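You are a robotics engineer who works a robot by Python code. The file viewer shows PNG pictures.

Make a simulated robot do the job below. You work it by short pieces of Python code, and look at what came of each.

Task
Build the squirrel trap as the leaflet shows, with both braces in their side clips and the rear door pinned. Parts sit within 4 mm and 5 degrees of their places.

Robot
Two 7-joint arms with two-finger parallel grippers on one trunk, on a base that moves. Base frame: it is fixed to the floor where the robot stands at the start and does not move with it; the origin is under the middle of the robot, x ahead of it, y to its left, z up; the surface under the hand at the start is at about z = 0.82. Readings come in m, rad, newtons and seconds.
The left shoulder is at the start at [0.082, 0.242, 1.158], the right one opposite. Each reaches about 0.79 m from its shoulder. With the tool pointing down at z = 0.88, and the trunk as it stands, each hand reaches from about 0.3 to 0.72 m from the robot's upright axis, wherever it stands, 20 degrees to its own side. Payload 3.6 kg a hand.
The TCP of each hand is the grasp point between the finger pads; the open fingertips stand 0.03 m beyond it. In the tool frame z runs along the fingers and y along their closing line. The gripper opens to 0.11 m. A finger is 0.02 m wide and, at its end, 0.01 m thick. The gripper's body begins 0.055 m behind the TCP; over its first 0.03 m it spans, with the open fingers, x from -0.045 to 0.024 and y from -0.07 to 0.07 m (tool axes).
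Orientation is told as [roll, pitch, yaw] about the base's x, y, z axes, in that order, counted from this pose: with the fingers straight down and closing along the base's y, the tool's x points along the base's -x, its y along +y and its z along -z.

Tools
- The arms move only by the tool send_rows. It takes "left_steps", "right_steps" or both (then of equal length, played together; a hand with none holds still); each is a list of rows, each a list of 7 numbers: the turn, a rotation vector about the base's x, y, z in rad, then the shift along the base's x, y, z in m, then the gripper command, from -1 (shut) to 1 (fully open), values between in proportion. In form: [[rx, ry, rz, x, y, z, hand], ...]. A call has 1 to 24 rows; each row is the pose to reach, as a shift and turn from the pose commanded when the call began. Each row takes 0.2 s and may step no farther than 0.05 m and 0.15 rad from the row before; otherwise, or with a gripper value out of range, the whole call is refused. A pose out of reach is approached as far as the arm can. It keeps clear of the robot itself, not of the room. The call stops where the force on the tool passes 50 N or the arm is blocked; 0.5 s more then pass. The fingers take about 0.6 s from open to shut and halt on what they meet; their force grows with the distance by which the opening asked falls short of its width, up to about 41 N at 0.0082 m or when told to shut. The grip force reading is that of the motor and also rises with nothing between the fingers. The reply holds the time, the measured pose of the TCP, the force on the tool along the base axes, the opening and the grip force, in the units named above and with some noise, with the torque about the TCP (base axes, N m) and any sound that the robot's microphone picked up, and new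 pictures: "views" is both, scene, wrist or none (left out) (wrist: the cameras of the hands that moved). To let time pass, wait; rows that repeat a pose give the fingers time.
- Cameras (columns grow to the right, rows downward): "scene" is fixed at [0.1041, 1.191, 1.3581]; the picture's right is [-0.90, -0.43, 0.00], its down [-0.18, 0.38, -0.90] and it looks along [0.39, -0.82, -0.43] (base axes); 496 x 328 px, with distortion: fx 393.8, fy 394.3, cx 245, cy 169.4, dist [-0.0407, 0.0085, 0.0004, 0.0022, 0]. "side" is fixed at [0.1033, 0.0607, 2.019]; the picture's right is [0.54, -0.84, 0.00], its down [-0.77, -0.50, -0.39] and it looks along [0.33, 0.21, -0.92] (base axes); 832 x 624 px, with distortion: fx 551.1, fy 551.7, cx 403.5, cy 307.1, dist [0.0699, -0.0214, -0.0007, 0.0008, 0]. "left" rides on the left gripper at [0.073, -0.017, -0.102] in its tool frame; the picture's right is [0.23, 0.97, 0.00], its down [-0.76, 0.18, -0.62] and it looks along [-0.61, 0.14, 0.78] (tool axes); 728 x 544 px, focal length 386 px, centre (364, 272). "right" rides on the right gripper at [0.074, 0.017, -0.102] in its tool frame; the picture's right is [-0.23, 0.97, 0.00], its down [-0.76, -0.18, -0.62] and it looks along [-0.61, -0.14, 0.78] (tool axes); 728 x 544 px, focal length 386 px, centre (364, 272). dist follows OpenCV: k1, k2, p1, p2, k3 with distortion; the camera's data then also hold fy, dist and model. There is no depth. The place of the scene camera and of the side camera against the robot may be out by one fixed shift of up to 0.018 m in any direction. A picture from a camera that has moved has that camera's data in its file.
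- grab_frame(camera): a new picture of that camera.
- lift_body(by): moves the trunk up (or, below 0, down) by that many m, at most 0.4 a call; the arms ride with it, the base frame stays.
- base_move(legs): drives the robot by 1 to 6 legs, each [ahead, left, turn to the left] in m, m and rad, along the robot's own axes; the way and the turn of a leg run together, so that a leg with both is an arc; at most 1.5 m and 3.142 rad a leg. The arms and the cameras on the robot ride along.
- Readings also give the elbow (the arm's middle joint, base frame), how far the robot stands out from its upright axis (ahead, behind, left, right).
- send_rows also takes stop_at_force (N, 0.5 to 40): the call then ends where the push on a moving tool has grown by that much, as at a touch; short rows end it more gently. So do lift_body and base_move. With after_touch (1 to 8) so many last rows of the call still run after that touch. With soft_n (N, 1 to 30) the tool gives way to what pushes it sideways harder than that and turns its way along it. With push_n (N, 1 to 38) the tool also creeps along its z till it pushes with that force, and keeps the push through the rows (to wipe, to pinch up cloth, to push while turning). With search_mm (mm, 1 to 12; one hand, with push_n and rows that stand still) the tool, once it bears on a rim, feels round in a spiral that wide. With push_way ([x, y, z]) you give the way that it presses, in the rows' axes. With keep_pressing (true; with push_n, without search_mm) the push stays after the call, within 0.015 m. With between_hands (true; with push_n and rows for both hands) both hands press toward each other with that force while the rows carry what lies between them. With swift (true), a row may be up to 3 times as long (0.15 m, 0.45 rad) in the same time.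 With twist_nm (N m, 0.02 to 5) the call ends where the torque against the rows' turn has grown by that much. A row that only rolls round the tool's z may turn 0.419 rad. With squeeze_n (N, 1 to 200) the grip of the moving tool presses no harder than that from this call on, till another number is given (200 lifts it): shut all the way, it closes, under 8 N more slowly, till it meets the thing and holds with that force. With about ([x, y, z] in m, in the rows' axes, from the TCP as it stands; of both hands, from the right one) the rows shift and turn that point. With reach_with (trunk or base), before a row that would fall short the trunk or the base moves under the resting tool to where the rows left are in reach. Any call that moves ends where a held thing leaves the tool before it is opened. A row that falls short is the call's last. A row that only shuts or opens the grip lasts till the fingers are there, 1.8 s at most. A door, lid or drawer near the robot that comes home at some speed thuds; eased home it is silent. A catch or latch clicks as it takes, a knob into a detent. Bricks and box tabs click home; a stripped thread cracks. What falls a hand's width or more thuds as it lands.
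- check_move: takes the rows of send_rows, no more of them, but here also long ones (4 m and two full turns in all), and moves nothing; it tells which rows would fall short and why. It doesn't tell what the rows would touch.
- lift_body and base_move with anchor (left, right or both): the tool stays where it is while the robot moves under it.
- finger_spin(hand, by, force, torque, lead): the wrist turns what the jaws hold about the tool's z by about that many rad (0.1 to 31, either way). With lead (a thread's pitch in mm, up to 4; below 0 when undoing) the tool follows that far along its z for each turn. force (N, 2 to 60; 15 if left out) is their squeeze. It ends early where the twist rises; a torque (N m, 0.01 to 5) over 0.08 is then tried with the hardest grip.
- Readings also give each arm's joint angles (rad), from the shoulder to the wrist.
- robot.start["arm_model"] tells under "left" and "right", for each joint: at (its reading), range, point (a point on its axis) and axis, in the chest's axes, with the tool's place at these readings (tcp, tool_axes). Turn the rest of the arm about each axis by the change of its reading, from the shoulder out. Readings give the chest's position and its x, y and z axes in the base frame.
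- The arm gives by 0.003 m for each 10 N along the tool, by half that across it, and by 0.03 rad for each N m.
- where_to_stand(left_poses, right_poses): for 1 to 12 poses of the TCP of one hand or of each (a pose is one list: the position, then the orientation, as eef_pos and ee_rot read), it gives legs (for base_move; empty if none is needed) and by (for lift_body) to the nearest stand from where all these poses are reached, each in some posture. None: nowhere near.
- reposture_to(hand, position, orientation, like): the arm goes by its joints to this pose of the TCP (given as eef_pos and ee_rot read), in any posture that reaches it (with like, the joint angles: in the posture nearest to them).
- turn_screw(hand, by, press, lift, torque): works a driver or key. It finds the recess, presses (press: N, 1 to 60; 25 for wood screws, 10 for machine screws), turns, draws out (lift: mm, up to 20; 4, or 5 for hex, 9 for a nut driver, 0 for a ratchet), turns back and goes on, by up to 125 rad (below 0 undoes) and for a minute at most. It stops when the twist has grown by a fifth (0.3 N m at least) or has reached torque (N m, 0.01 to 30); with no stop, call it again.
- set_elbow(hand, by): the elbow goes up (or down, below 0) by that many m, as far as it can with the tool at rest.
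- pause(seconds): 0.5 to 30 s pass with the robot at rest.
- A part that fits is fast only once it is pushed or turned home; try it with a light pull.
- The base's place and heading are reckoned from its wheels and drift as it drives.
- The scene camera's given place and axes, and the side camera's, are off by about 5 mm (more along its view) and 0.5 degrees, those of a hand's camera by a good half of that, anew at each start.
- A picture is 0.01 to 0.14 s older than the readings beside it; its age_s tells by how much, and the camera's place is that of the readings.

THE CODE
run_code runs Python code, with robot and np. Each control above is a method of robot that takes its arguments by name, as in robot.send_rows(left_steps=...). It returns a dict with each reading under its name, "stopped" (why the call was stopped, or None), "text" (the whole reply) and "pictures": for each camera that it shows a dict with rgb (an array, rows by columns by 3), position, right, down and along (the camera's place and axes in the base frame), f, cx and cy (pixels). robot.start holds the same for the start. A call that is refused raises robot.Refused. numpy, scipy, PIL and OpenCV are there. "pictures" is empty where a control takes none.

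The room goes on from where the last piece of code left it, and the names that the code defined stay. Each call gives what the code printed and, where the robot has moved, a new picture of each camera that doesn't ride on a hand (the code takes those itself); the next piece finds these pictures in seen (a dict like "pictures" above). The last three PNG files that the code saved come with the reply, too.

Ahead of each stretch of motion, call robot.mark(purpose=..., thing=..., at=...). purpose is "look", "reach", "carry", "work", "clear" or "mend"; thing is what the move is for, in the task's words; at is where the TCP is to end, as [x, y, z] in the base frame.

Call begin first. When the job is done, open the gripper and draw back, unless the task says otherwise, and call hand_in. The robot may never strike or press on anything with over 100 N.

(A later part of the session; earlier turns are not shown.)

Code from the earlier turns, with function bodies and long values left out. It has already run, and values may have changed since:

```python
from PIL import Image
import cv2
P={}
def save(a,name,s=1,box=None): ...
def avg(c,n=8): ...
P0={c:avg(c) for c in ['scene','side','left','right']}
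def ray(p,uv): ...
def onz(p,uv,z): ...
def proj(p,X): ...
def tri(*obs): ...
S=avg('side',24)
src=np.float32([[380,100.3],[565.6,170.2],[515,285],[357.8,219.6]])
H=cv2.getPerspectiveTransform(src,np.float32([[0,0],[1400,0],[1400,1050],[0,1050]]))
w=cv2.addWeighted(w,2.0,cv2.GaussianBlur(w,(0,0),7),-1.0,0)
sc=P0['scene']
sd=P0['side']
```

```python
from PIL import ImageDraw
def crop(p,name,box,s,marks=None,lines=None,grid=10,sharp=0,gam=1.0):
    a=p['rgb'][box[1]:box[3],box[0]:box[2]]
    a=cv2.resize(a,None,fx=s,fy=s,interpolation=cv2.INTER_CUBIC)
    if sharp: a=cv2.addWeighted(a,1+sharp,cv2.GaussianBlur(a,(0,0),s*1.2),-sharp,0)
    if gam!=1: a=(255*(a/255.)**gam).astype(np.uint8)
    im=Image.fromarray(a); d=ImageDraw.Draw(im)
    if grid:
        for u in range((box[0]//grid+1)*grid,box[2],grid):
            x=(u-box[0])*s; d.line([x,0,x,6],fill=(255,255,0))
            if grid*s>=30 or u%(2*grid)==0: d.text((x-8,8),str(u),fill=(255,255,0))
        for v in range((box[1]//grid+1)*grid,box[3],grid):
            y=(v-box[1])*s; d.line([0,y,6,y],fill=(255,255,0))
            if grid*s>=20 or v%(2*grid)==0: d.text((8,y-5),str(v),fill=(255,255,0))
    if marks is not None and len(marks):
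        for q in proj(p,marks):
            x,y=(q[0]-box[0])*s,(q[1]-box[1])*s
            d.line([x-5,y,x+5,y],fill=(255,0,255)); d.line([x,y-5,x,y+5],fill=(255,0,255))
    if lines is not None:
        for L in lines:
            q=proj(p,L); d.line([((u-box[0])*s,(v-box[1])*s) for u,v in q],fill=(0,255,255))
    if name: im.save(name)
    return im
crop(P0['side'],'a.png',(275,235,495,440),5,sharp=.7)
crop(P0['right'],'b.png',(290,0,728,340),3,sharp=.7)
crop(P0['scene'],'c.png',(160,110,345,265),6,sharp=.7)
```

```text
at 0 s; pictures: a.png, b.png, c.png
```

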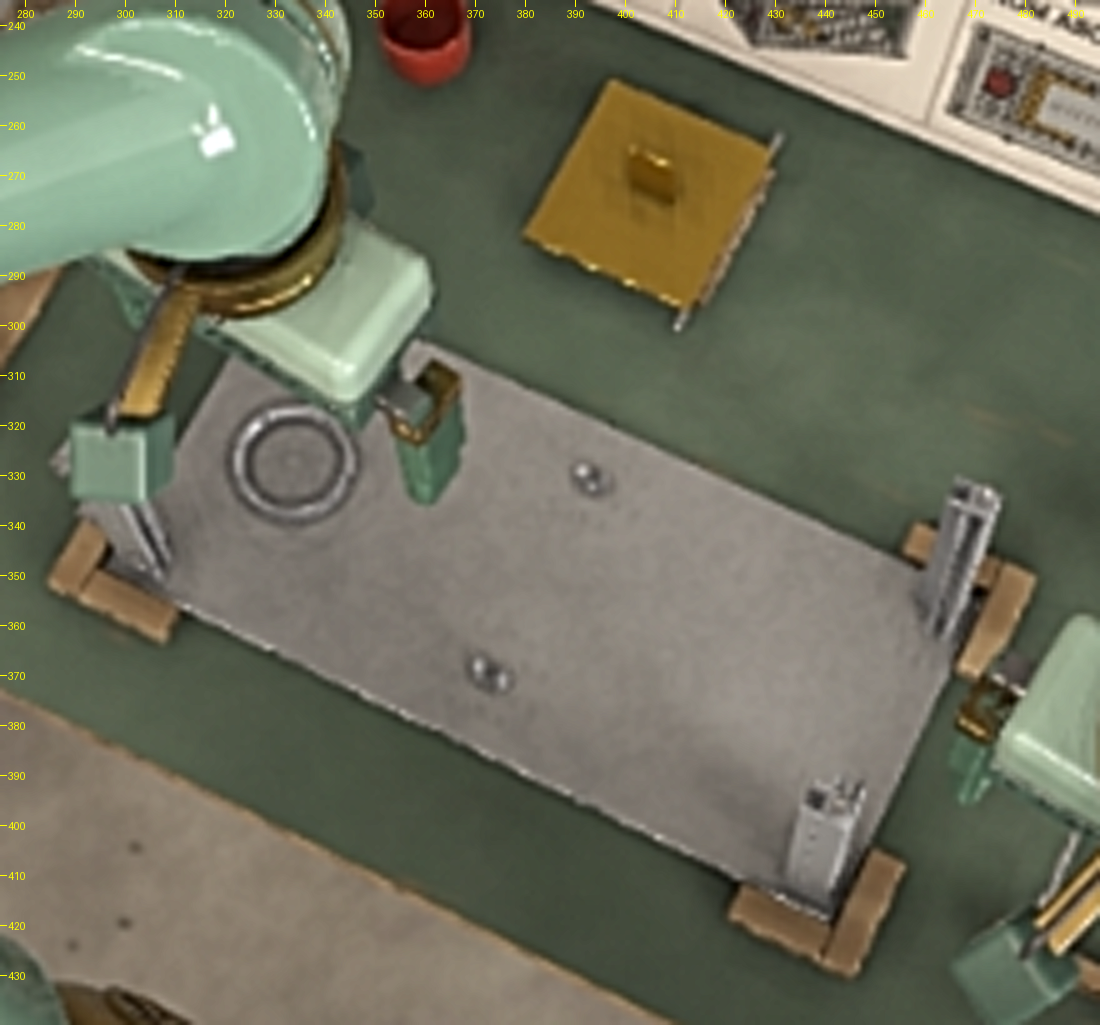

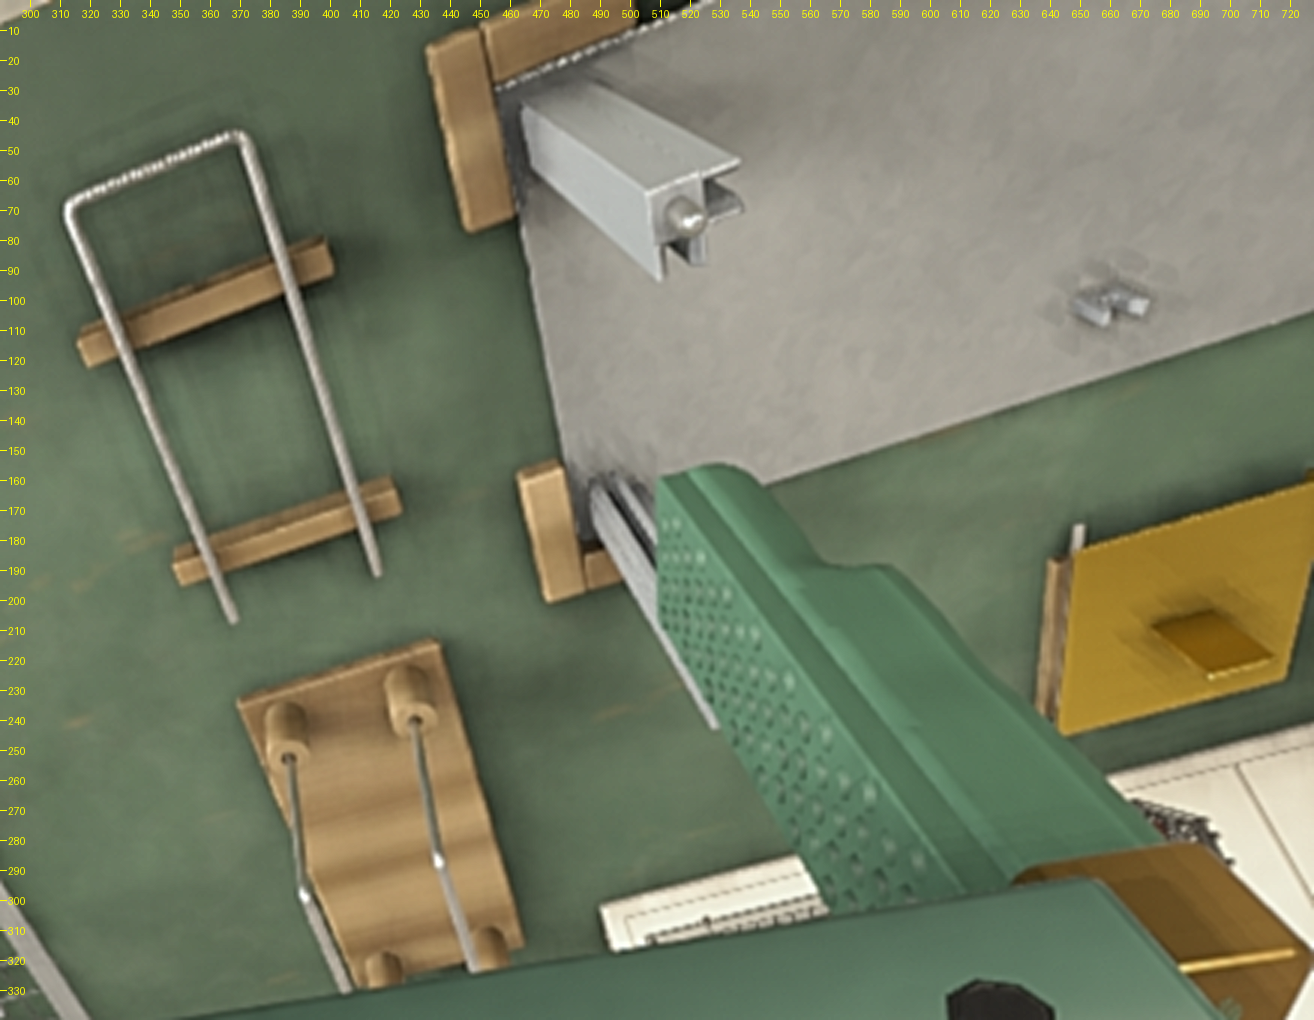

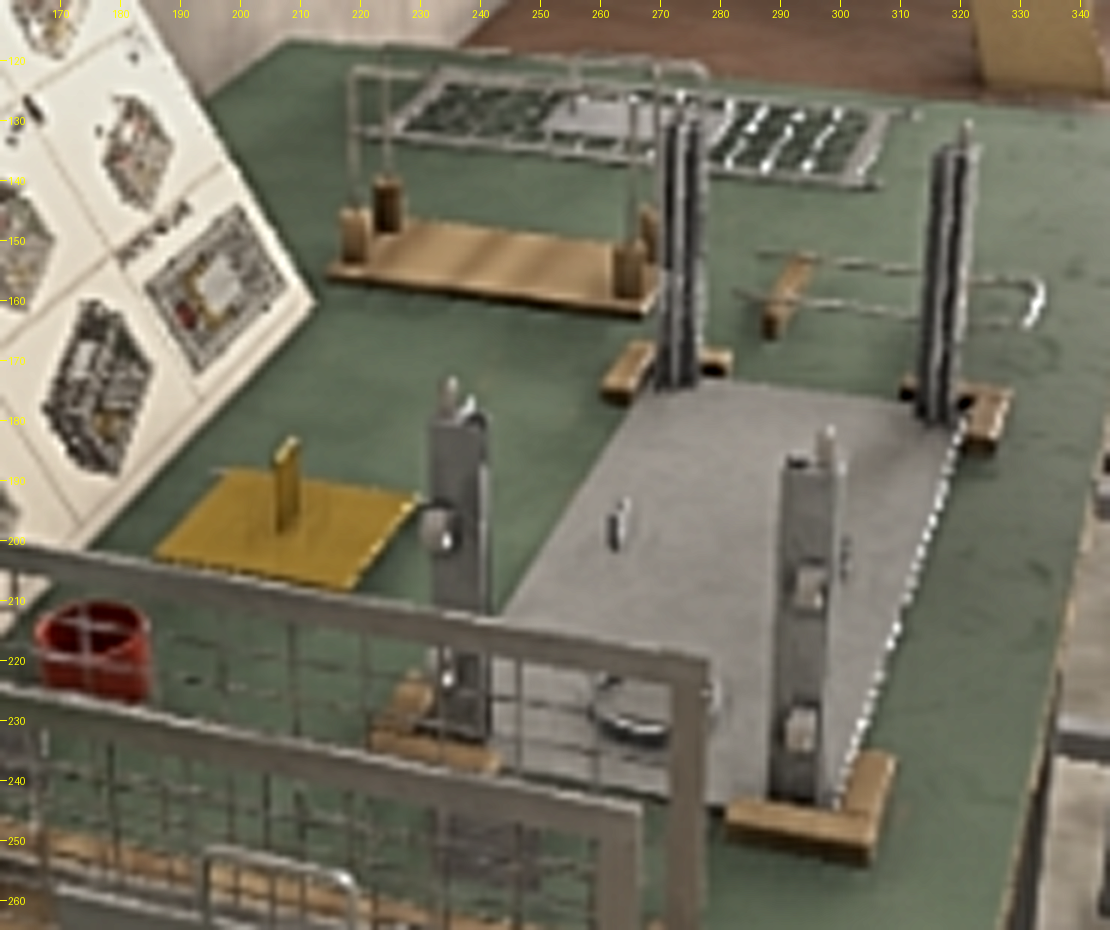

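```python
from scipy.spatial.transform import Rotation as Rot
from scipy.optimize import least_squares
V={'L0':dict(P0['left'],cam='left'),'R0':dict(P0['right'],cam='right'),'S':dict(P0['side'],cam='side'),'C':dict(P0['scene'],cam='scene')}
def px(box0,s): return lambda U,W:(box0[0]+U/s,box0[1]+W/s)
la=px((0,0),3); lb=px((380,0),3); ra=px((290,0),3); sa=px((275,235),5); ca=px((160,110),6); cb=px((60,70),4); sb=px((160,140),5); sc_=px((440,250),4); sl=px((350,90),5)
OBS={
'pegFN':{'L0':la(42,141),'R0':ra(688,219),'C':ca(967,128)},
'pegRN':{'L0':lb(443,320),'C':ca(828,434)},
'pegRF':{'L0':lb(276,794),'C':ca(451,383)},
'pegFF':{'L0':la(266,692),'S':sa(983,487)},
'trNL':{'L0':la(1111,713),'S':sa(525,235),'C':ca(353,590)},
'trFL':{'L0':la(1090,874),'S':sa(612,78),'C':ca(153,553),'R0':ra(1286,679)},
'trNR':{'L0':la(911,697),'R0':ra(1074,550)},
'trFR':{'L0':la(909,860),'R0':ra(1060,735)},
'axN':{'L0':la(916,678),'R0':ra(1079,524),'S':sa(678,330)},
'axF':{'L0':la(913,874),'S':sa(780,134)},
'tabL':{'L0':la(1021,845),'R0':ra(1273,660),'S':sa(630,147),'C':ca(279,452)},
'tabR':{'L0':la(971,842),'R0':ra(1210,678),'S':sa(668,163),'C':ca(294,438)},
'pinA':{'L0':la(213,449),'R0':ra(379,576)},
'pinB':{'L0':la(42,432),'R0':ra(235,623)},
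'pinC1':{'R0':ra(240,135),'S':sc_(133,772),'C':ca(1029,324)},
'pinC2':{'R0':ra(69,207),'S':sc_(236,824),'C':ca(1039,286)},
'sock1N':{'L0':la(228,612),'R0':ra(415,719),'C':ca(629,245)},
'sock2N':{'L0':la(84,598),'R0':ra(288,757)},
'br1N':{'L0':la(77,738),'R0':ra(438,861)},
'br1F':{'S':sc_(441,100),'C':ca(353,68)},
'br2F':{'S':sc_(529,137),'C':ca(387,47)},
'bb1':{'L0':la(78,526),'R0':ra(236,703)},
'bb2':{'L0':la(314,545),'R0':ra(440,641)},
'lfBR':{'L0':la(502,879),'R0':ra(598,906),'S':sl(825,977),'C':ca(317,302)},
'lfBL':{'L0':lb(186,935),'S':sl(39,648)},
'lfTL':{'S':sl(150,51),'C':cb(71,195)},
'lfTR':{'S':sl(1079,401),'C':cb(421,41)},
'ring':{'L0':lb(131,391),'S':sa(294,464)},
'cup':{'L0':lb(143,886),'S':sb(999,494),'C':ca(92,627)},
'forkF':{'L0':la(917,493),'R0':ra(1119,312),'S':sa(589,476),'C':ca(621,507)},
'forkN':{'L0':la(919,202),'S':sa(487,673)},
'rackN':{'L0':lb(603,200),'S':sb(501,951),'C':cb(912,808)},
'rackF':{'L0':lb(297,948),'S':sb(885,356)},
'p1N':{'L0':lb(942,397),'C':cb(872,598)},
'p1F':{'S':sb(767,181),'C':cb(258,494)},
'p2F':{'S':sb(613,114),'C':cb(161,576)},
'gdN':{'L0':lb(1027,972),'S':sb(302,268),'C':cb(322,725)},
'gdF':{'S':sb(453,66),'C':cb(63,671)},
'rdF':{'S':sb(231,367),'C':cb(440,752)},
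'rdN':{'S':sb(67,592),'C':cb(746,816)},
'blkRN':{'L0':lb(413,101),'S':sa(48,582),'C':ca(873,848)},
'blkFN':{'R0':ra(428,46),'S':sa(857,975)},
'blkFN2':{'R0':ra(465,232),'S':sa(905,866)},
'blkFF':{'R0':ra(517,474),'L0':la(381,418),'S':sa(981,681)},
'roofA':{'R0':(234,215.5),'S':sc_(619,760)},
'roofB':{'R0':(143,247),'S':sc_(884,890)},
}
CAL={c:np.zeros(6) for c in ['left','right','side','scene']}
def cal(p,c=None):
    c=CAL[p['cam']] if c is None else c
    R=np.array([p['right'],p['down'],p['along']]).T
    u,_,vt=np.linalg.svd(R);R=u@vt
    q=dict(p); q['position']=p['position']+R@c[:3]; R2=R@Rot.from_rotvec(c[3:6]).as_matrix()
    q['right'],q['down'],q['along']=R2.T
    return q
def bundle(show=True,extra=None):
    names=[n for n in OBS if len(OBS[n])>1]; cams=list(CAL)
    X0=[tri(*[(cal(V[v]),uv) for v,uv in OBS[n].items()])[0] for n in names]
    x0=np.r_[np.concatenate([CAL[c] for c in cams]),np.ravel(X0)]
    byv={v:([i for i,n in enumerate(names) if v in OBS[n]],np.array([OBS[n][v] for n in names if v in OBS[n]])) for v in V}
    def f(x):
        C={c:x[6*i:6*i+6] for i,c in enumerate(cams)}; X=x[24:].reshape(-1,3); r=[]
        for v,(idx,uv) in byv.items():
            if idx: r.append(((proj(cal(V[v],C[V[v]['cam']]),X[idx])-uv)/0.6).ravel())
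        for c in cams:
            h=c in('left','right')
            r.append(C[c][:3]/(0.002 if h else 0.012)); r.append(C[c][3:]/(0.004 if h else 0.008))
        if extra: r.append(extra(C,dict(zip(names,X))))
        return np.concatenate(r)
    s=least_squares(f,x0,loss='soft_l1',f_scale=2.0,x_scale=0.001)
    for i,c in enumerate(cams): CAL[c]=s.x[6*i:6*i+6]
    X=dict(zip(names,s.x[24:].reshape(-1,3)))
    if show:
        print(CAL)
        for n in names: print(n,X[n],{v:tuple(np.round(proj(cal(V[v]),X[n])[0]-uv,1).tolist()) for v,uv in OBS[n].items()})
    return X
X=bundle()
```

```text
{'left': array([ 0.0002,  0.0008, -0.0003,  0.0011, -0.0001,  0.0017]), 'right': array([ 0.0001, -0.0001,  0.0004,  0.0014, -0.0011, -0.0018]), 'side': array([ 0.0041,  0.017 , -0.0023,  0.004 , -0.0034, -0.0045]), 'scene': array([0.0108, 0.0087, 0.0021, 0.0048, 0.0045, 0.0072])}
pegFN [0.3498 0.1276 0.9725] {'L0': (0.1, -0.3), 'R0': (0.0, 0.3), 'C': (-0.0, -0.4)}
pegRN [0.3082 0.4673 0.9727] {'L0': (0.0, -0.0), 'C': (-0.0, -0.0)}
pegRF [0.4479 0.4848 0.9726] {'L0': (0.0, -0.0), 'C': (-0.0, -0.0)}
pegFF [0.4881 0.1464 0.9737] {'L0': (0.1, 0.3), 'S': (-0.0, 0.7)}
trNL [0.5362 0.4108 0.823 ] {'L0': (-0.3, 0.1), 'S': (-0.6, 0.4), 'C': (-0.5, -0.1)}
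trFL [0.6296 0.4231 0.8261] {'L0': (-0.0, 0.2), 'S': (-0.8, -0.1), 'C': (0.0, -0.2), 'R0': (-0.3, -0.1)}
trNR [0.5459 0.3229 0.826 ] {'L0': (0.0, -0.0), 'R0': (0.0, 0.0)}
trFR [0.6375 0.3344 0.8287] {'L0': (0.0, -0.3), 'R0': (0.0, 0.3)}
axN [0.5359 0.3233 0.8246] {'L0': (-0.2, -0.5), 'R0': (-0.0, 0.4), 'S': (-0.7, -0.4)}
axF [0.651  0.3373 0.8237] {'L0': (-0.1, -0.1), 'S': (-0.1, -0.3)}
tabL [0.5869 0.3815 0.8644] {'L0': (-0.3, 0.2), 'R0': (0.2, -0.1), 'S': (0.1, 0.1), 'C': (-0.1, 0.5)}
tabR [0.5907 0.3608 0.8636] {'L0': (0.5, 0.3), 'R0': (-0.1, -0.3), 'S': (0.8, 0.2), 'C': (0.0, -0.4)}
pinA [0.4916 0.0543 0.8329] {'L0': (-0.0, 0.2), 'R0': (-0.0, -0.2)}
pinB [ 0.4988 -0.0055  0.8335] {'L0': (-0.0, 0.3), 'R0': (-0.1, -0.3)}
pinC1 [0.3316 0.0335 0.834 ] {'R0': (-0.2, -0.1), 'S': (-0.3, -0.2), 'C': (-0.3, -0.1)}
pinC2 [ 0.3393 -0.025   0.8314] {'R0': (-0.1, -0.1), 'S': (0.1, -0.3), 'C': (-0.1, 0.0)}
sock1N [0.549  0.0587 0.853 ] {'L0': (0.3, -0.3), 'R0': (-0.1, 0.4), 'C': (0.4, -0.4)}
sock2N [0.5562 0.0045 0.8521] {'L0': (0.0, -0.0), 'R0': (0.0, 0.0)}
br1N [0.5522 0.0558 0.9367] {'L0': (-0.0, 0.2), 'R0': (-0.0, -0.2)}
br1F [0.711  0.0762 0.9374] {'S': (0.0, -0.2), 'C': (0.3, 0.1)}
br2F [0.7172 0.0266 0.9354] {'S': (-0.0, 0.1), 'C': (-0.1, -0.1)}
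bb1 [ 0.5458 -0.0154  0.8189] {'L0': (-0.0, 0.1), 'R0': (-0.0, -0.1)}
bb2 [0.534  0.0755 0.8189] {'L0': (-0.1, 0.7), 'R0': (-0.1, -0.7)}
lfBR [0.7064 0.1359 0.819 ] {'L0': (0.3, 0.2), 'R0': (-0.2, 0.4), 'S': (-0.3, 0.7), 'C': (0.1, 0.1)}
lfBL [0.6572 0.56   0.8095] {'L0': (-0.0, -0.0), 'S': (-0.1, -0.0)}
lfTL [0.8014 0.576  1.0809] {'S': (-0.0, -0.1), 'C': (0.1, 0.1)}
lfTR [0.8575 0.1568 1.0794] {'S': (0.0, -0.2), 'C': (0.3, 0.2)}
ring [0.3855 0.4364 0.8165] {'L0': (-0.0, -0.3), 'S': (0.1, -0.6)}
cup [0.6004 0.5114 0.8433] {'L0': (-0.1, -0.2), 'S': (-0.2, -0.5), 'C': (0.1, 0.0)}
forkF [0.4492 0.313  0.8341] {'L0': (-0.3, 0.8), 'R0': (0.0, -0.7), 'S': (0.3, 0.0), 'C': (-0.0, 0.3)}
forkN [0.3485 0.3002 0.833 ] {'L0': (0.1, -0.3), 'S': (0.4, -0.6)}
rackN [0.2873 0.5714 0.8195] {'L0': (0.2, -0.1), 'S': (0.8, -0.1), 'C': (-0.1, 0.1)}
rackF [0.6426 0.6145 0.8211] {'L0': (-0.3, -0.0), 'S': (-0.5, -0.2)}
p1N [0.2987 0.6051 0.9613] {'L0': (-0.0, 0.4), 'C': (1.1, 0.3)}
p1F [0.6242 0.6461 0.9625] {'S': (0.0, -0.1), 'C': (0.1, 0.1)}
p2F [0.6144 0.7278 0.9612] {'S': (-0.0, 0.3), 'C': (-0.2, -0.1)}
gdN [0.4691 0.7898 0.9624] {'L0': (0.1, 0.1), 'S': (0.0, 0.8), 'C': (-0.3, -0.1)}
gdF [0.5953 0.8062 0.9616] {'S': (0.0, -0.0), 'C': (0.0, 0.0)}
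rdF [0.4145 0.7839 0.9623] {'S': (0.1, -0.4), 'C': (0.2, 0.1)}
rdN [0.2899 0.767  0.9619] {'S': (-0.1, 0.1), 'C': (-0.1, -0.0)}
blkRN [0.2754 0.4936 0.8227] {'L0': (-0.1, -0.2), 'S': (-0.3, -0.1), 'C': (-0.5, -0.1)}
blkFN [0.3206 0.0924 0.8444] {'R0': (0.2, 0.1), 'S': (0.1, 0.6)}
blkFN2 [0.378 0.101 0.822] {'R0': (-0.0, -0.1), 'S': (0.2, -0.2)}
blkFF [0.4679 0.1126 0.8231] {'R0': (0.7, 1.0), 'L0': (0.2, -1.3), 'S': (1.3, 0.3)}
roofA [ 0.4818 -0.1785  0.8152] {'R0': (0.2, 0.2), 'S': (-0.1, 0.6)}
roofB [ 0.4957 -0.3157  0.8218] {'R0': (-0.0, -0.0), 'S': (0.0, -0.1)}
at 0 s; pictures: none, as the robot has not moved
```

```python
R0=np.diag([-1.,1,-1])
def RM(rpy): return Rot.from_euler('xyz',rpy).as_matrix()@R0
def RPY(R): return Rot.from_matrix(R@R0).as_euler('xyz')
for i in range(6):
    r=robot.grab_frame(camera='left'); p=r['pictures']['left']
    R=RM(r['left_ee_rot']) if 'left_ee_rot' in r else None
    print(r.get('left_eef_pos'),r.get('left_ee_rot'),p['position'],p['along'], None if R is None else R.T@(p['position']-r['left_eef_pos']))
print(r['text'])
pg=np.array([X[k] for k in ['pegFN','pegRN','pegRF','pegFF']])
T0=pg.mean(0); T0[2]=0
d=(pg[1]+pg[2]-pg[0]-pg[3])/2; YAW=np.arctan2(-d[0],d[1]); print(T0,np.degrees(YAW))
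def Rz(a): return Rot.from_euler('z',a).as_matrix()
def toT(x): return (np.array(x,float)-T0)@Rz(YAW)
def frT(*x):
    x=np.array(x[0] if len(x)==1 else x,float); return x@Rz(YAW).T+T0
for n in X: print(n,toT(X[n]))
crop(P0['scene'],'a.png',(260,0,400,120),8,sharp=.5)
```

```text
None None [0.2577 0.337  1.2566] [ 0.6081  0.1424 -0.781 ] None
None None [0.2577 0.337  1.2566] [ 0.6081  0.1424 -0.781 ] None
None None [0.2577 0.337  1.2566] [ 0.6081  0.1424 -0.781 ] None
None None [0.2577 0.337  1.2566] [ 0.6081  0.1424 -0.781 ] None
None None [0.2577 0.337  1.2566] [ 0.6081  0.1424 -0.781 ] None
None None [0.2577 0.337  1.2566] [ 0.6081  0.1424 -0.781 ] None
taken
[0.3985 0.3065 0.    ] 6.8761472672534385
pegFN [-0.0698 -0.1718  0.9725]
pegRN [-0.0704  0.1704  0.9727]
pegRF [0.0704 0.1711 0.9726]
pegFF [ 0.0698 -0.1697  0.9737]
trNL [0.1492 0.087  0.823 ]
trFL [0.2433 0.0881 0.8261]
trNR [ 0.1482 -0.0014  0.826 ]
trFR [ 0.2406 -0.0009  0.8287]
axN [0.1384 0.0002 0.8246]
axF [0.2543 0.0004 0.8237]
tabL [0.196  0.0519 0.8644]
tabR [0.1973 0.0308 0.8636]
pinA [ 0.0622 -0.2616  0.8329]
pinB [ 0.0622 -0.3218  0.8335]
pinC1 [-0.0991 -0.263   0.834 ]
pinC2 [-0.0985 -0.322   0.8314]
sock1N [ 0.1197 -0.2641  0.853 ]
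sock2N [ 0.1204 -0.3188  0.8521]
br1N [ 0.1226 -0.2673  0.9367]
br1F [ 0.2827 -0.2661  0.9374]
br2F [ 0.2829 -0.3161  0.9354]
bb1 [ 0.1077 -0.3373  0.8189]
bb2 [ 0.1068 -0.2456  0.8189]
lfBR [ 0.2852 -0.2063  0.819 ]
lfBL [0.2871 0.2207 0.8095]
lfTL [0.4322 0.2193 1.0809]
lfTR [ 0.4378 -0.2036  1.0794]
ring [0.0027 0.1305 0.8165]
cup [0.225  0.1792 0.8433]
forkF [0.0511 0.0004 0.8341]
forkN [-0.0504 -0.0003  0.833 ]
rackN [-0.0787  0.2763  0.8195]
rackF [0.2792 0.2765 0.8211]
p1N [-0.0633  0.3083  0.9613]
p1F [0.2647 0.3102 0.9625]
p2F [0.2648 0.3924 0.9612]
gdN [0.1279 0.4713 0.9624]
gdF [0.2552 0.4725 0.9616]
rdF [0.073  0.472  0.9623]
rdN [-0.0527  0.4702  0.9619]
blkRN [-0.0998  0.2005  0.8227]
blkFN [-0.103  -0.2032  0.8444]
blkFN2 [-0.045  -0.2016  0.822 ]
blkFF [ 0.0457 -0.2009  0.8231]
roofA [ 0.0246 -0.4915  0.8152]
roofB [ 0.022  -0.6294  0.8218]
at 0 s; pictures: a.png
```

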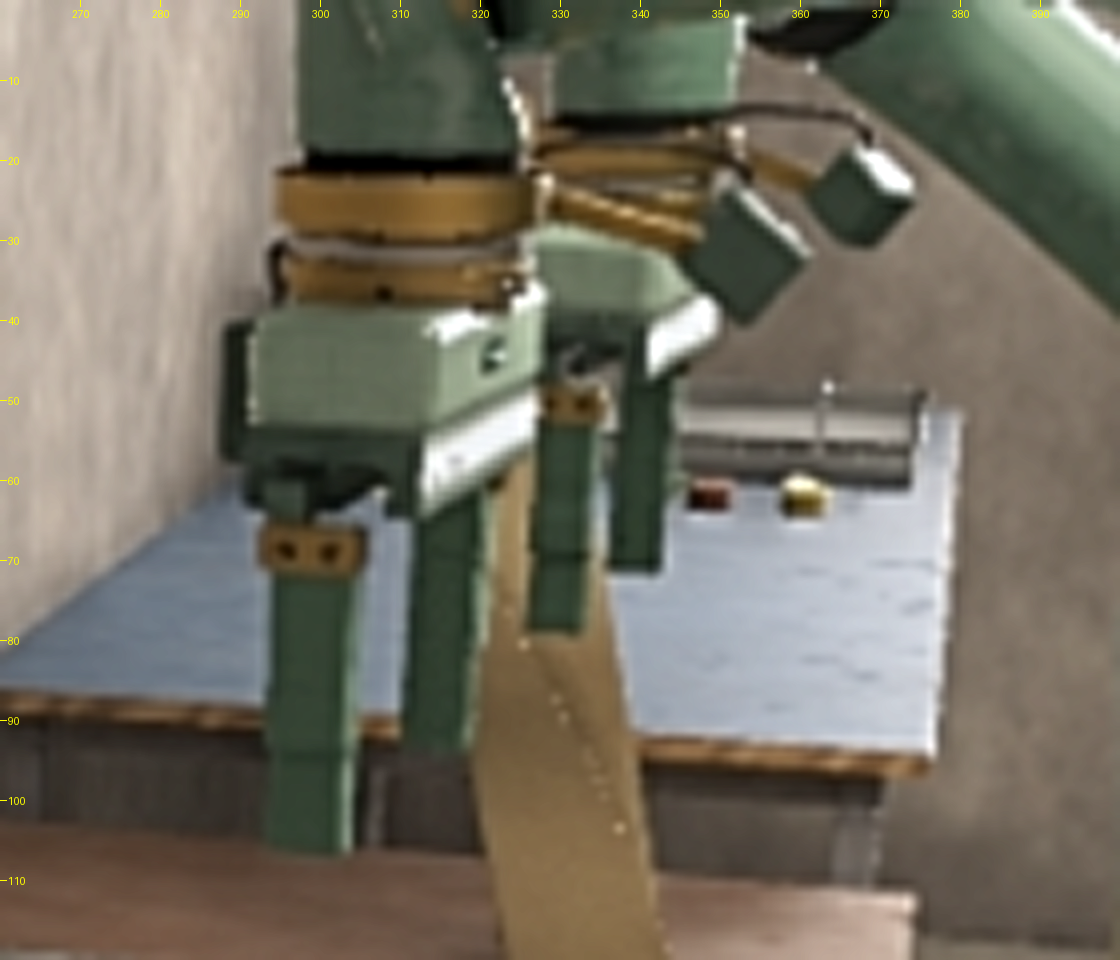

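```python
ST=dict(robot.start)
def cur(h): return np.array(ST[h+'_eef_pos'],float),RM(ST[h+'_ee_rot'])
def OT(yaw=0,pitch=0,roll=0):
    # orientation in the trap frame, degrees
    return Rz(YAW)@RM(np.radians([roll,pitch,yaw]))
def rows_from(h,poses,start=None):
    p0,Q0=start if start is not None else cur(h)
    return [list(map(float,np.r_[Rot.from_matrix(Q@Q0.T).as_rotvec(),np.array(p)-p0,g])) for p,Q,g in poses]
def chk(h,poses):
    try:
        r=robot.check_move(**{h+'_steps':rows_from(h,poses)}); print(r['text']); return r
    except robot.Refused as e: print('refused',e)
def W(x,y,z,yaw=0,pitch=0,roll=0,g=0): return (frT(x,y,z),OT(yaw,pitch,roll),g)
r=chk('left',[W(.18,.16,1.08,10),W(.225,.179,.86,15),W(.2,.16,1.02,15),W(0,.13,1.02,15),W(0,.13,.86,15),W(0,.13,1.02,15),W(.196,.04,1.0,0),W(.196,.04,.875,0),W(.196,.04,1.0,0),W(0,.04,1.0,0),W(0,.04,.875,0),W(0,.04,1.05,0)])
print(r.keys())
for yy,xx in [(-90,-.07),(90,.07)]:
    print(yy); chk('left',[W(.1,.31,1.05),W(.1,.31,.97),W(.1,.39,.97),W(.1,.39,1.13),W(.05,.15,1.13,yy/2),W(xx,0,1.13,yy),W(xx,0,.96,yy)])
print('green');chk('left',[W(.19,.47,1.08),W(.19,.47,.975),W(.19,.47,1.13),W(0,-.17,1.15),W(0,-.17,.975)])
for s in (1,-1):
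    print('rear',s);chk('left',[W(.01,.47,1.08),W(.01,.47,.975),W(.01,.47,1.13),W(0,.3,1.15,90*s),W(0,.17,1.15,179*s),W(0,.17,.975,179*s)])
```

```text
left hand would fall short: row 2 (row 2: joint 1, 5 at its end (1 is at the shoulder); short by 0.04 m and 0.017 rad; another posture of the arm reaches the last pose; with reach_with the robot looks for a place from which the rows are in reach)
dict_keys(['stopped', 'text', 'left hand would fall short', 'pictures'])
-90
left hand would fall short: row 4 (row 4: the arm is stretched; short by 0.041 m and 0.0 rad; another posture of the arm reaches the last pose; with reach_with the robot looks for a place from which the rows are in reach)
90
left hand would fall short: row 4 (row 4: the arm is stretched; short by 0.041 m and 0.0 rad; another posture of the arm reaches the last pose; with reach_with the robot looks for a place from which the rows are in reach)
green
left hand would fall short: row 1, 2, 3, 4 (row 1: joint 5 at its end (1 is at the shoulder); short by 0.13 m and 0.035 rad; another posture of the arm reaches the last pose; with reach_with the robot looks for a place from which the rows are in reach)
rear 1
left hand would fall short: row 1, 3 (row 1: the arm is stretched; short by 0.004 m and 0.0 rad; another posture of the arm reaches the last pose; with reach_with the robot looks for a place from which the rows are in reach)
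rear -1
left hand would fall short: row 1, 3 (row 1: the arm is stretched; short by 0.004 m and 0.0 rad; another posture of the arm reaches the last pose; with reach_with the robot looks for a place from which the rows are in reach)
at 0 s; pictures: scene, side
```

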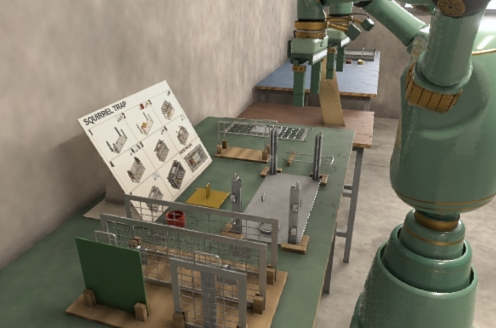

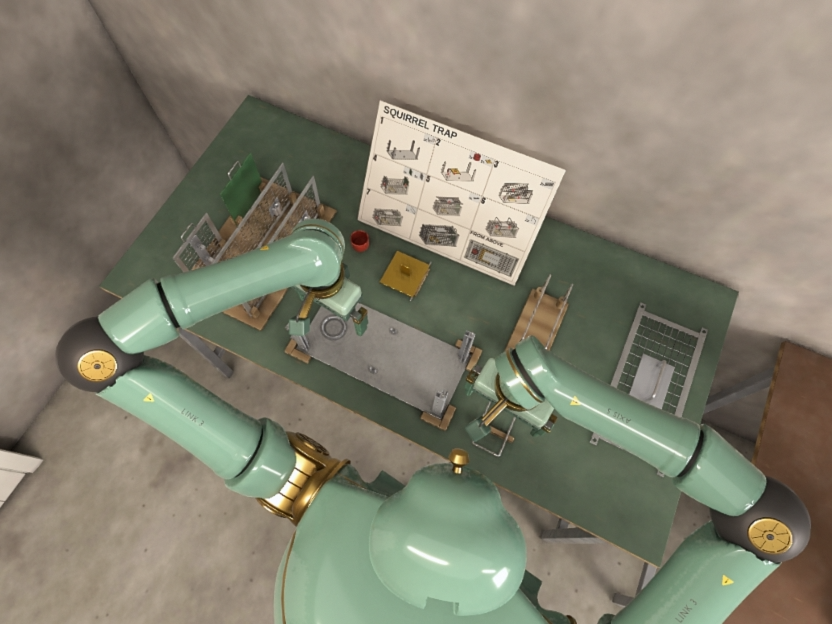

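```python
AM=robot.start['arm_model']
def rotm(a,t):
    a=a/np.linalg.norm(a);K=np.array([[0,-a[2],a[1]],[a[2],0,-a[0]],[-a[1],a[0],0]]);return np.eye(3)+np.sin(t)*K+(1-np.cos(t))*K@K
AMa={h:{k:np.array(AM[h][k],float) for k in ['at','range','point','axis','tcp','tool_axes']} for h in AM}
def fk(h,q,full=False):
    m=AMa[h];R=np.eye(3);t=np.zeros(3);pts=[];axs=[]
    for i in range(7):
        p=m['point'][i];a=m['axis'][i]
        pts.append(R@p+t);axs.append(R@a)
        Ri=rotm(a,q[i]-m['at'][i]); t=t+R@(p-Ri@p); R=R@Ri
    P=R@m['tcp']+t;Q=R@m['tool_axes'].T
    return (P,Q,np.array(pts),np.array(axs)) if full else (P,Q)
def chest(st=None): 
    st=st or ST
    return np.array(st['chest position'],float),np.array(st['chest axes'],float).T
def ik(h,p,Q,q0,ch,it=60,mid=0.3):
    cp,cR=ch; p=cR.T@(p-cp);Q=cR.T@Q; q=np.array(q0,float);lo,hi=AMa[h]['range'].T
    for k in range(it):
        P,R,pts,ax=fk(h,q,True)
        e=np.r_[p-P,0.3*Rot.from_matrix(Q@R.T).as_rotvec()]
        J=np.vstack([np.cross(ax,P-pts).T,0.3*ax.T])
        Jp=J.T@np.linalg.inv(J@J.T+1e-4*np.eye(6))
        g=-(np.exp(-(hi-q)/0.3)-np.exp(-(q-lo)/0.3))*mid*(k<it-8)
        dq=Jp@e+(np.eye(7)-Jp@J)@g
        dq*=min(1,0.3/max(1e-9,np.abs(dq).max())); q=np.clip(q+dq,lo,hi)
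    P,R,pts,ax=fk(h,q,True)
    err=np.linalg.norm(np.r_[p-P,0.3*Rot.from_matrix(Q@R.T).as_rotvec()])
    return q,err,np.minimum(q-lo,hi-q).min(),cR@pts[3]+cp
print(fk('left',AMa['left']['at']))
for h in AMa:
    P,Q=fk(h,np.zeros(7)); print(h,P,Q)
def stand(dx,dy,dth,dz=0):
    cp,cR=chest(robot.start); return Rz(dth)@cp+[dx,dy,dz],Rz(dth)@cR
def seq(h,poses,q0,ch,n=3):
    q=np.array(q0,float);out=[]
    prev=None
    for p,Q,g in poses:
        if prev is not None:
            rv=Rot.from_matrix(Q@prev[1].T).as_rotvec()
            for s in np.linspace(0,1,n+1)[1:-1]:
                q,_,_,_=ik(h,prev[0]+(p-prev[0])*s,Rot.from_rotvec(rv*s).as_matrix()@prev[1],q,ch,it=12)
        q,err,m,el=ik(h,p,Q,q,ch,it=30 if prev is not None else 100);prev=(p,Q)
        print(toT(p).round(2),np.degrees(RPY(Rz(-YAW)@Q)).round(0),'q',q.round(2),'err %.3f m %.2f'%(err,m),'el',toT(el).round(2))
    return q
qL=[2.0,0.4,1.4,1.7,1.5,-1.8,2.0]
LS=[W(.225,.179,1.0,15),W(.225,.179,.86,15),W(0,.13,1.02,15),W(0,.13,.86,15),W(.196,.04,.875),W(0,.04,.875),W(.1,.31,.97),W(.1,.31,1.13),W(.07,0,1.13,90),W(.07,0,.96,90),W(.1,.39,.97),W(.1,.39,1.13),W(-.07,0,1.13,-90),W(-.07,0,.96,-90),W(.19,.47,.975),W(.19,.47,1.13),W(0,-.17,1.13),W(0,-.17,.975),W(.01,.47,.975),W(.01,.47,1.13),W(0,.3,1.13,90),W(0,.17,1.13,180),W(0,.17,.975,180)]
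q=seq('left',LS,qL,stand(-0.024,0.2,0))
print(robot.where_to_stand(left_poses=[list(np.r_[p,RPY(Q)]) for p,Q,g in [LS[i] for i in (1,3,4,7,8,11,12,14,15,16,17,21)]])['text'])
```

```text
(array([0.2661, 0.3543, 0.0419]), array([[-0.9848, -0.0013,  0.1735],
       [-0.0013,  1.    ,  0.0004],
       [-0.1735,  0.0002, -0.9848]]))
left [ 0.0198  0.2418 -0.79  ] [[-1.     -0.0002  0.0005]
 [-0.0002  1.      0.0004]
 [-0.0005  0.0004 -1.    ]]
right [ 0.0198 -0.2419 -0.7897] [[-1.      0.0002  0.0004]
 [ 0.0003  1.      0.0003]
 [-0.0004  0.0002 -1.    ]]
[0.22 0.18 1.  ] [ 0.  0. 15.] q [ 1.67 -0.27  2.57  0.03  2.86 -2.69  1.57] err 0.630 m 0.00 el [-0.03  0.07  1.11]
[0.22 0.18 0.86] [ 0.  0. 15.] q [ 1.54 -0.13  2.57  0.03  2.86 -2.28  1.22] err 0.551 m 0.00 el [-0.03  0.12  1.07]
[0.   0.13 1.02] [ 0.  0. 15.] q [ 0.51  2.17  1.7   0.03  1.31 -1.64 -2.62] err 1.063 m 0.00 el [-0.36  0.42  1.35]
[0.   0.13 0.86] [ 0.  0. 15.] q [ 2.97  2.57  2.55  0.03  2.86 -2.86 -2.22] err 0.994 m 0.00 el [-0.37  0.34  0.89]
[0.2  0.04 0.88] [0. 0. 0.] q [ 2.97  2.57  2.41  0.03  2.86 -2.86 -2.4 ] err 1.154 m 0.00 el [-0.38  0.34  0.89]
[0.   0.04 0.88] [0. 0. 0.] q [ 2.97  2.57  2.44  0.03  2.86 -2.86 -2.5 ] err 1.042 m 0.00 el [-0.38  0.34  0.89]
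[0.1  0.31 0.97] [0. 0. 0.] q [ 2.97  2.57  2.53  0.03  2.86 -2.86 -2.29] err 1.029 m 0.00 el [-0.37  0.34  0.89]
[0.1  0.31 1.13] [0. 0. 0.] q [ 2.97  2.57  2.51  0.03  2.86 -2.86 -2.57] err 1.117 m 0.00 el [-0.37  0.34  0.89]
[0.07 0.   1.13] [ 0.  0. 90.] q [ 2.97  2.57  1.95  0.03  2.04 -1.27 -3.  ] err 1.216 m 0.00 el [-0.39  0.33  0.89]
[0.07 0.   0.96] [ 0.  0. 90.] q [ 2.97  2.57  2.03  0.03  2.02 -1.43 -3.  ] err 1.151 m 0.00 el [-0.39  0.33  0.89]
[0.1  0.39 0.97] [0. 0. 0.] q [ 2.97  2.57  2.57  0.03  2.83 -2.86 -2.34] err 1.033 m 0.00 el [-0.37  0.34  0.89]
[0.1  0.39 1.13] [0. 0. 0.] q [ 2.97  2.57  2.54  0.03  2.86 -2.86 -2.47] err 1.099 m 0.00 el [-0.37  0.34  0.89]
[-0.07 -0.    1.13] [  0.   0. -90.] q [ 2.97  2.57  2.06  0.03  2.14 -1.71 -3.  ] err 1.022 m 0.00 el [-0.39  0.33  0.89]
[-0.07 -0.    0.96] [  0.   0. -90.] q [ 2.97  2.57  2.06  0.03  2.03 -1.66 -3.  ] err 0.974 m 0.00 el [-0.39  0.33  0.89]
[0.19 0.47 0.98] [0. 0. 0.] q [ 2.97  2.57  2.57  0.03  2.86 -2.86 -2.04] err 1.059 m 0.00 el [-0.37  0.34  0.89]
[0.19 0.47 1.13] [0. 0. 0.] q [ 2.97  2.57  2.53  0.03  2.86 -2.86 -2.28] err 1.139 m 0.00 el [-0.37  0.34  0.89]
[-0.   -0.17  1.13] [0. 0. 0.] q [ 2.95  2.57  1.74  0.03  1.97 -1.25 -3.  ] err 1.411 m 0.00 el [-0.4   0.33  0.9 ]
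[-0.   -0.17  0.98] [0. 0. 0.] q [ 2.97  2.57  2.06  0.03  2.21 -1.62 -3.  ] err 1.251 m 0.00 el [-0.39  0.33  0.89]
[0.01 0.47 0.98] [0. 0. 0.] q [ 2.97  2.57  2.57  0.03  2.86 -2.86 -2.08] err 0.946 m 0.00 el [-0.37  0.34  0.89]
[0.01 0.47 1.13] [0. 0. 0.] q [ 2.97  2.57  2.57  0.03  2.86 -2.86 -2.39] err 1.039 m 0.00 el [-0.37  0.34  0.89]
[0.   0.3  1.13] [ 0.  0. 90.] q [ 2.97  2.57  2.57  0.03  2.86 -2.86 -1.12] err 1.071 m 0.00 el [-0.37  0.34  0.89]
[-0.    0.17  1.13] [  0.   0. 180.] q [ 2.97  2.57  2.    0.03  2.09 -1.4  -3.  ] err 0.965 m 0.00 el [-0.39  0.33  0.89]
[-0.    0.17  0.98] [  0.   0. 180.] q [ 2.97  2.57  2.07  0.03  2.05 -1.54 -3.  ] err 0.898 m 0.00 el [-0.39  0.33  0.89]
legs: [[-0.075, 0.45, 0.0], [0.0, 0.0, -1.047]]
by: 0.0
at 0 s; pictures: scene, side
```

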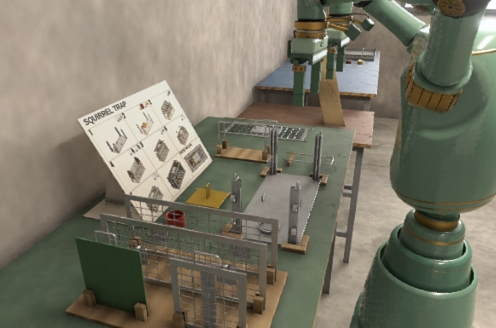

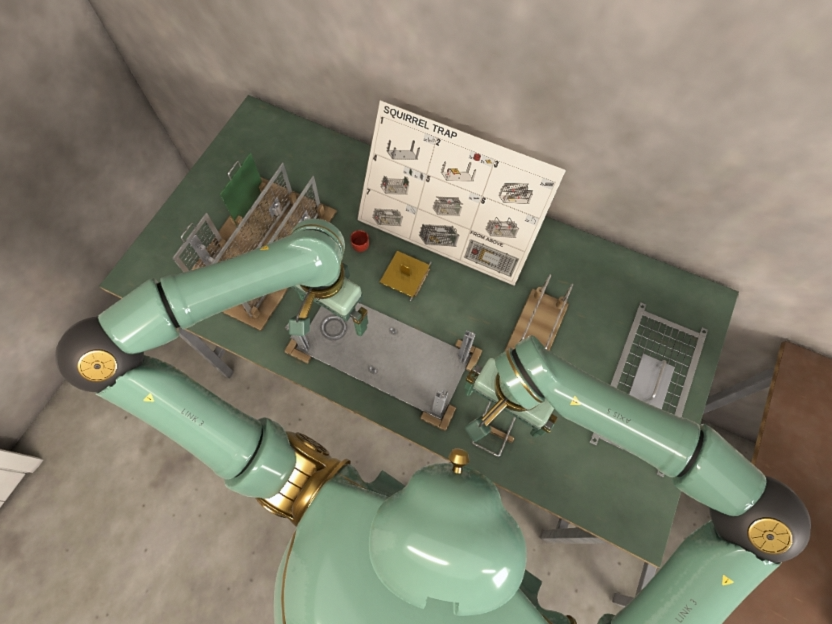

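```python
def ik(h,p,Q,q0,ch,it=40,w=0.004):
    cp,cR=ch; p=cR.T@(p-cp);Q=cR.T@Q; lo,hi=AMa[h]['range'].T; q0=np.clip(q0,lo+1e-3,hi-1e-3)
    def f(q):
        P,R=fk(h,q)
        return np.r_[P-p,0.3*Rot.from_matrix(R@Q.T).as_rotvec(),w*np.exp(-(hi-q)/0.35),w*np.exp(-(q-lo)/0.35),0.3*w*(q-q0)]
    def jac(q):
        P,R,pts,ax=fk(h,q,True)
        return np.vstack([np.cross(ax,P-pts).T,0.3*ax.T,np.diag(w/0.35*np.exp(-(hi-q)/0.35)),np.diag(-w/0.35*np.exp(-(q-lo)/0.35)),0.3*w*np.eye(7)])
    s=least_squares(f,q0,jac,bounds=(lo,hi),max_nfev=it);q=s.x
    P,R,pts,ax=fk(h,q,True)
    return q,np.linalg.norm(s.fun[:6]),np.minimum(q-lo,hi-q).min(),cR@pts[3]+cp
def branches(h,pose,ch,n=30):
    rng=np.random.default_rng(0);lo,hi=AMa[h]['range'].T;out=[]
    for i in range(n):
        q,e,m,el=ik(h,pose[0],pose[1],rng.uniform(lo,hi),ch)
        if e<0.003:
            q,e,m,el=ik(h,pose[0],pose[1],q,ch)
            if not any(np.abs(q-o[0]).max()<0.5 for o in out): out.append((q,m,el))
    for q,m,el in sorted(out,key=lambda o:-o[1]): print(q.round(2),'m %.2f'%m,'el',toT(el).round(2))
    return out
ch=stand(-0.024,0.2,0)
for P_ in [LS[1],LS[7],LS[15],LS[16]]:
    print(toT(P_[0])); branches('left',P_,ch)
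```

```text
[0.225 0.179 0.86 ]
[ 1.31  0.53 -1.02  0.97  1.73 -1.96  1.35] m 0.90 el [-0.05  0.28  1.05]
[ 1.1   0.28 -0.3   0.97  1.28 -2.33  1.32] m 0.53 el [-0.06  0.22  1.  ]
[1.09 0.06 0.16 0.97 2.13 2.4  2.44] m 0.46 el [-0.06  0.17  0.99]
[ 1.72  0.56 -1.95  0.97 -1.78  1.47 -2.8 ] m 0.20 el [-0.03  0.29  1.14]
[ 1.82 -0.26  2.2   0.97 -1.64 -1.33  0.17] m 0.14 el [-0.02  0.08  1.16]
[ 1.79 -0.27  2.14  0.97  0.81  1.36  2.54] m 0.13 el [-0.02  0.08  1.16]
[0.1  0.31 1.13]
[ 2.15  1.13 -1.6   1.54 -2.36  2.46  2.73] m 0.27 el [-0.15  0.43  1.22]
[-0.53  2.09  0.87  1.54  2.66 -2.06  1.18] m 0.21 el [-0.17  0.42  1.28]
[ 2.33  1.12 -1.85  1.54  2.66 -2.31  1.38] m 0.20 el [-0.15  0.43  1.24]
[ 2.54 -0.21  2.15  1.54 -1.91 -1.59 -0.39] m 0.19 el [-0.1   0.11  1.37]
[ 2.53 -0.22  2.15  1.54  0.29  1.6   1.8 ] m 0.19 el [-0.1   0.11  1.37]
[-0.78  2.03  1.24  1.54 -2.14  2.28  2.84] m 0.16 el [-0.15  0.43  1.24]
[ 1.94 -0.31  1.31  1.54  0.46  2.43  1.05] m 0.09 el [-0.03  0.07  1.22]
[0.19 0.47 1.13]
[-0.   -0.17  1.13]
[ 2.19  0.   -1.6   1.38 -1.79  2.   -2.3 ] m 0.41 el [-0.05  0.11  1.29]
[ 2.07 -0.   -1.45  1.38  2.63 -2.17  2.31] m 0.23 el [-0.03  0.11  1.26]
[ 2.81 -0.32 -2.47  1.38 -2.83 -1.4   1.28] m 0.03 el [-0.18  0.04  1.4 ]
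at 0 s; pictures: none, as the robot has not moved
```

```python
def standT(x,y,th):
    p=frT(x,y,0); return stand(p[0],p[1],np.radians(th))
def seq(h,poses,q0,ch,n=3,show=True):
    q=np.array(q0,float);prev=None;worst=[0,9]
    for p,Q,g in poses:
        if prev is not None:
            rv=Rot.from_matrix(Q@prev[1].T).as_rotvec()
            for s in np.linspace(0,1,n+1)[1:-1]:
                q,_,_,_=ik(h,prev[0]+(p-prev[0])*s,Rot.from_rotvec(rv*s).as_matrix()@prev[1],q,ch,it=8)
        q,err,m,el=ik(h,p,Q,q,ch,it=20 if prev is not None else 100);prev=(p,Q)
        worst=[max(worst[0],err),min(worst[1],m)]
        if show: print(toT(p).round(2),np.degrees(RPY(Rz(-YAW)@Q)).round(0),'q',q.round(2),'err %.3f m %.2f'%(err,m),'el',toT(el).round(2))
    return q,worst
LS=[W(.225,.179,1.0,15),W(.225,.179,.86,15),W(0,.13,1.02,15),W(0,.13,.86,15),W(.196,.04,.875),W(0,.04,.875),
W(.1,.31,.97),W(.1,.31,1.05),W(.07,0,1.13,90),W(.07,0,.96,90),W(.1,.39,.97),W(.1,.39,1.05),W(-.07,0,1.13,-90),W(-.07,0,.96,-90),
W(.19,.47,.975),W(.19,.47,1.04),W(0,-.17,1.13),W(0,-.17,.975),W(.01,.47,.975),W(.01,.47,1.05),W(0,.3,1.13,-90),W(0,.17,1.13,-180),W(0,.17,.975,-180)]
ch=standT(-0.43,0.0,0)
q=seq('left',LS,[1.31,0.53,-1.02,0.97,1.73,-1.96,1.35],ch)
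print(toT(onz(cal(V['S']),(101,288),0.812)),toT(onz(cal(V['S']),(660,568),0.812)),toT(onz(cal(V['S']),(231,375),0.0)))
```

```text
[0.22 0.18 1.  ] [ 0.  0. 15.] q [ 1.67  0.51 -1.28  1.05  2.15 -2.18  1.66] err 0.000 m 0.68 el [-0.02  0.32  1.14]
[0.22 0.18 0.86] [ 0.  0. 15.] q [ 1.44  0.48 -1.32  0.97  1.86 -1.82  1.42] err 0.000 m 0.88 el [-0.03  0.31  1.08]
[0.   0.13 1.02] [ 0.  0. 15.] q [ 1.91  0.82 -1.58  2.14  2.37 -1.96  2.34] err 0.000 m 0.37 el [-0.07  0.41  1.2 ]
[0.   0.13 0.86] [ 0.  0. 15.] q [ 1.51  0.81 -1.67  2.09  1.82 -1.71  2.21] err 0.000 m 0.43 el [-0.07  0.41  1.1 ]
[0.2  0.04 0.88] [0. 0. 0.] q [ 1.52  0.23 -1.45  0.97  1.92 -1.82  1.42] err 0.000 m 0.63 el [-0.01  0.24  1.09]
[0.   0.04 0.88] [0. 0. 0.] q [ 1.5   0.52 -1.59  1.95  1.9  -1.84  2.14] err 0.000 m 0.56 el [-0.03  0.33  1.09]
[0.1  0.31 0.97] [0. 0. 0.] q [ 1.65  1.14 -1.44  1.76  2.19 -1.98  1.39] err 0.000 m 0.67 el [-0.13  0.48  1.15]
[0.1  0.31 1.05] [0. 0. 0.] q [ 1.98  1.12 -1.61  1.72  2.43 -2.13  1.47] err 0.000 m 0.43 el [-0.13  0.48  1.19]
[0.07 0.   1.13] [ 0.  0. 90.] q [ 2.58  0.19 -2.26  1.53  2.86 -1.47  3.  ] err 0.016 m 0.00 el [-0.1   0.24  1.38]
[0.07 0.   0.96] [ 0.  0. 90.] q [ 2.36  0.06 -2.45  1.63  2.62 -1.02  2.95] err 0.000 m 0.05 el [-0.05  0.2   1.32]
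[0.1  0.39 0.97] [0. 0. 0.] q [ 1.95  1.26 -1.83  1.65  2.21 -1.83  1.08] err 0.000 m 0.66 el [-0.17  0.5   1.18]
[0.1  0.39 1.05] [0. 0. 0.] q [ 2.01  1.24 -1.65  1.62  2.42 -2.16  1.25] err 0.000 m 0.44 el [-0.16  0.5   1.19]
[-0.07 -0.    1.13] [  0.   0. -90.] q [ 2.25  0.38 -1.54  1.98  2.71 -1.92  0.78] err 0.000 m 0.15 el [-0.05  0.29  1.3 ]
[-0.07 -0.    0.96] [  0.   0. -90.] q [ 1.82  0.38 -1.67  2.14  2.14 -1.77  0.85] err 0.000 m 0.38 el [-0.01  0.28  1.18]
[0.19 0.47 0.98] [0. 0. 0.] q [ 1.74  1.   -1.53  0.92  2.18 -1.95  0.68] err 0.000 m 0.68 el [-0.1   0.45  1.16]
[0.19 0.47 1.04] [0. 0. 0.] q [ 1.82  0.97 -1.42  0.88  2.24 -2.21  0.8 ] err 0.000 m 0.62 el [-0.09  0.45  1.18]
[-0.   -0.17  1.13] [0. 0. 0.] q [ 2.06 -0.2  -1.43  1.13  2.61 -2.21  2.28] err 0.000 m 0.20 el [-0.05  0.11  1.26]
[-0.   -0.17  0.98] [0. 0. 0.] q [ 1.76 -0.16 -1.56  1.3   2.2  -1.93  2.2 ] err 0.000 m 0.25 el [-0.03  0.12  1.16]
[0.01 0.47 0.98] [0. 0. 0.] q [ 1.73  1.62 -1.53  1.85  2.21 -1.94  0.98] err 0.000 m 0.65 el [-0.27  0.54  1.16]
[0.01 0.47 1.05] [0. 0. 0.] q [ 1.66  1.59 -1.22  1.81  2.48 -2.31  1.2 ] err 0.000 m 0.38 el [-0.26  0.54  1.17]
[0.   0.3  1.13] [  0.   0. -90.] q [ 2.56  1.23 -1.97  2.03  2.79 -2.26  0.16] err 0.000 m 0.07 el [-0.19  0.5   1.24]
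[-0.    0.17  1.13] [   0.    0. -180.] q [ 2.4   0.89 -1.8   2.04  2.73 -2.02 -1.23] err 0.000 m 0.13 el [-0.12  0.43  1.28]
[-0.    0.17  0.98] [   0.    0. -180.] q [ 1.88  0.96 -1.7   2.19  2.2  -1.82 -1.22] err 0.000 m 0.32 el [-0.09  0.44  1.18]
[-0.1524  0.672   0.812 ] [-0.1493 -0.6781  0.812 ] [-0.1049  0.6203  0.    ]
at 0 s; pictures: none, as the robot has not moved
```

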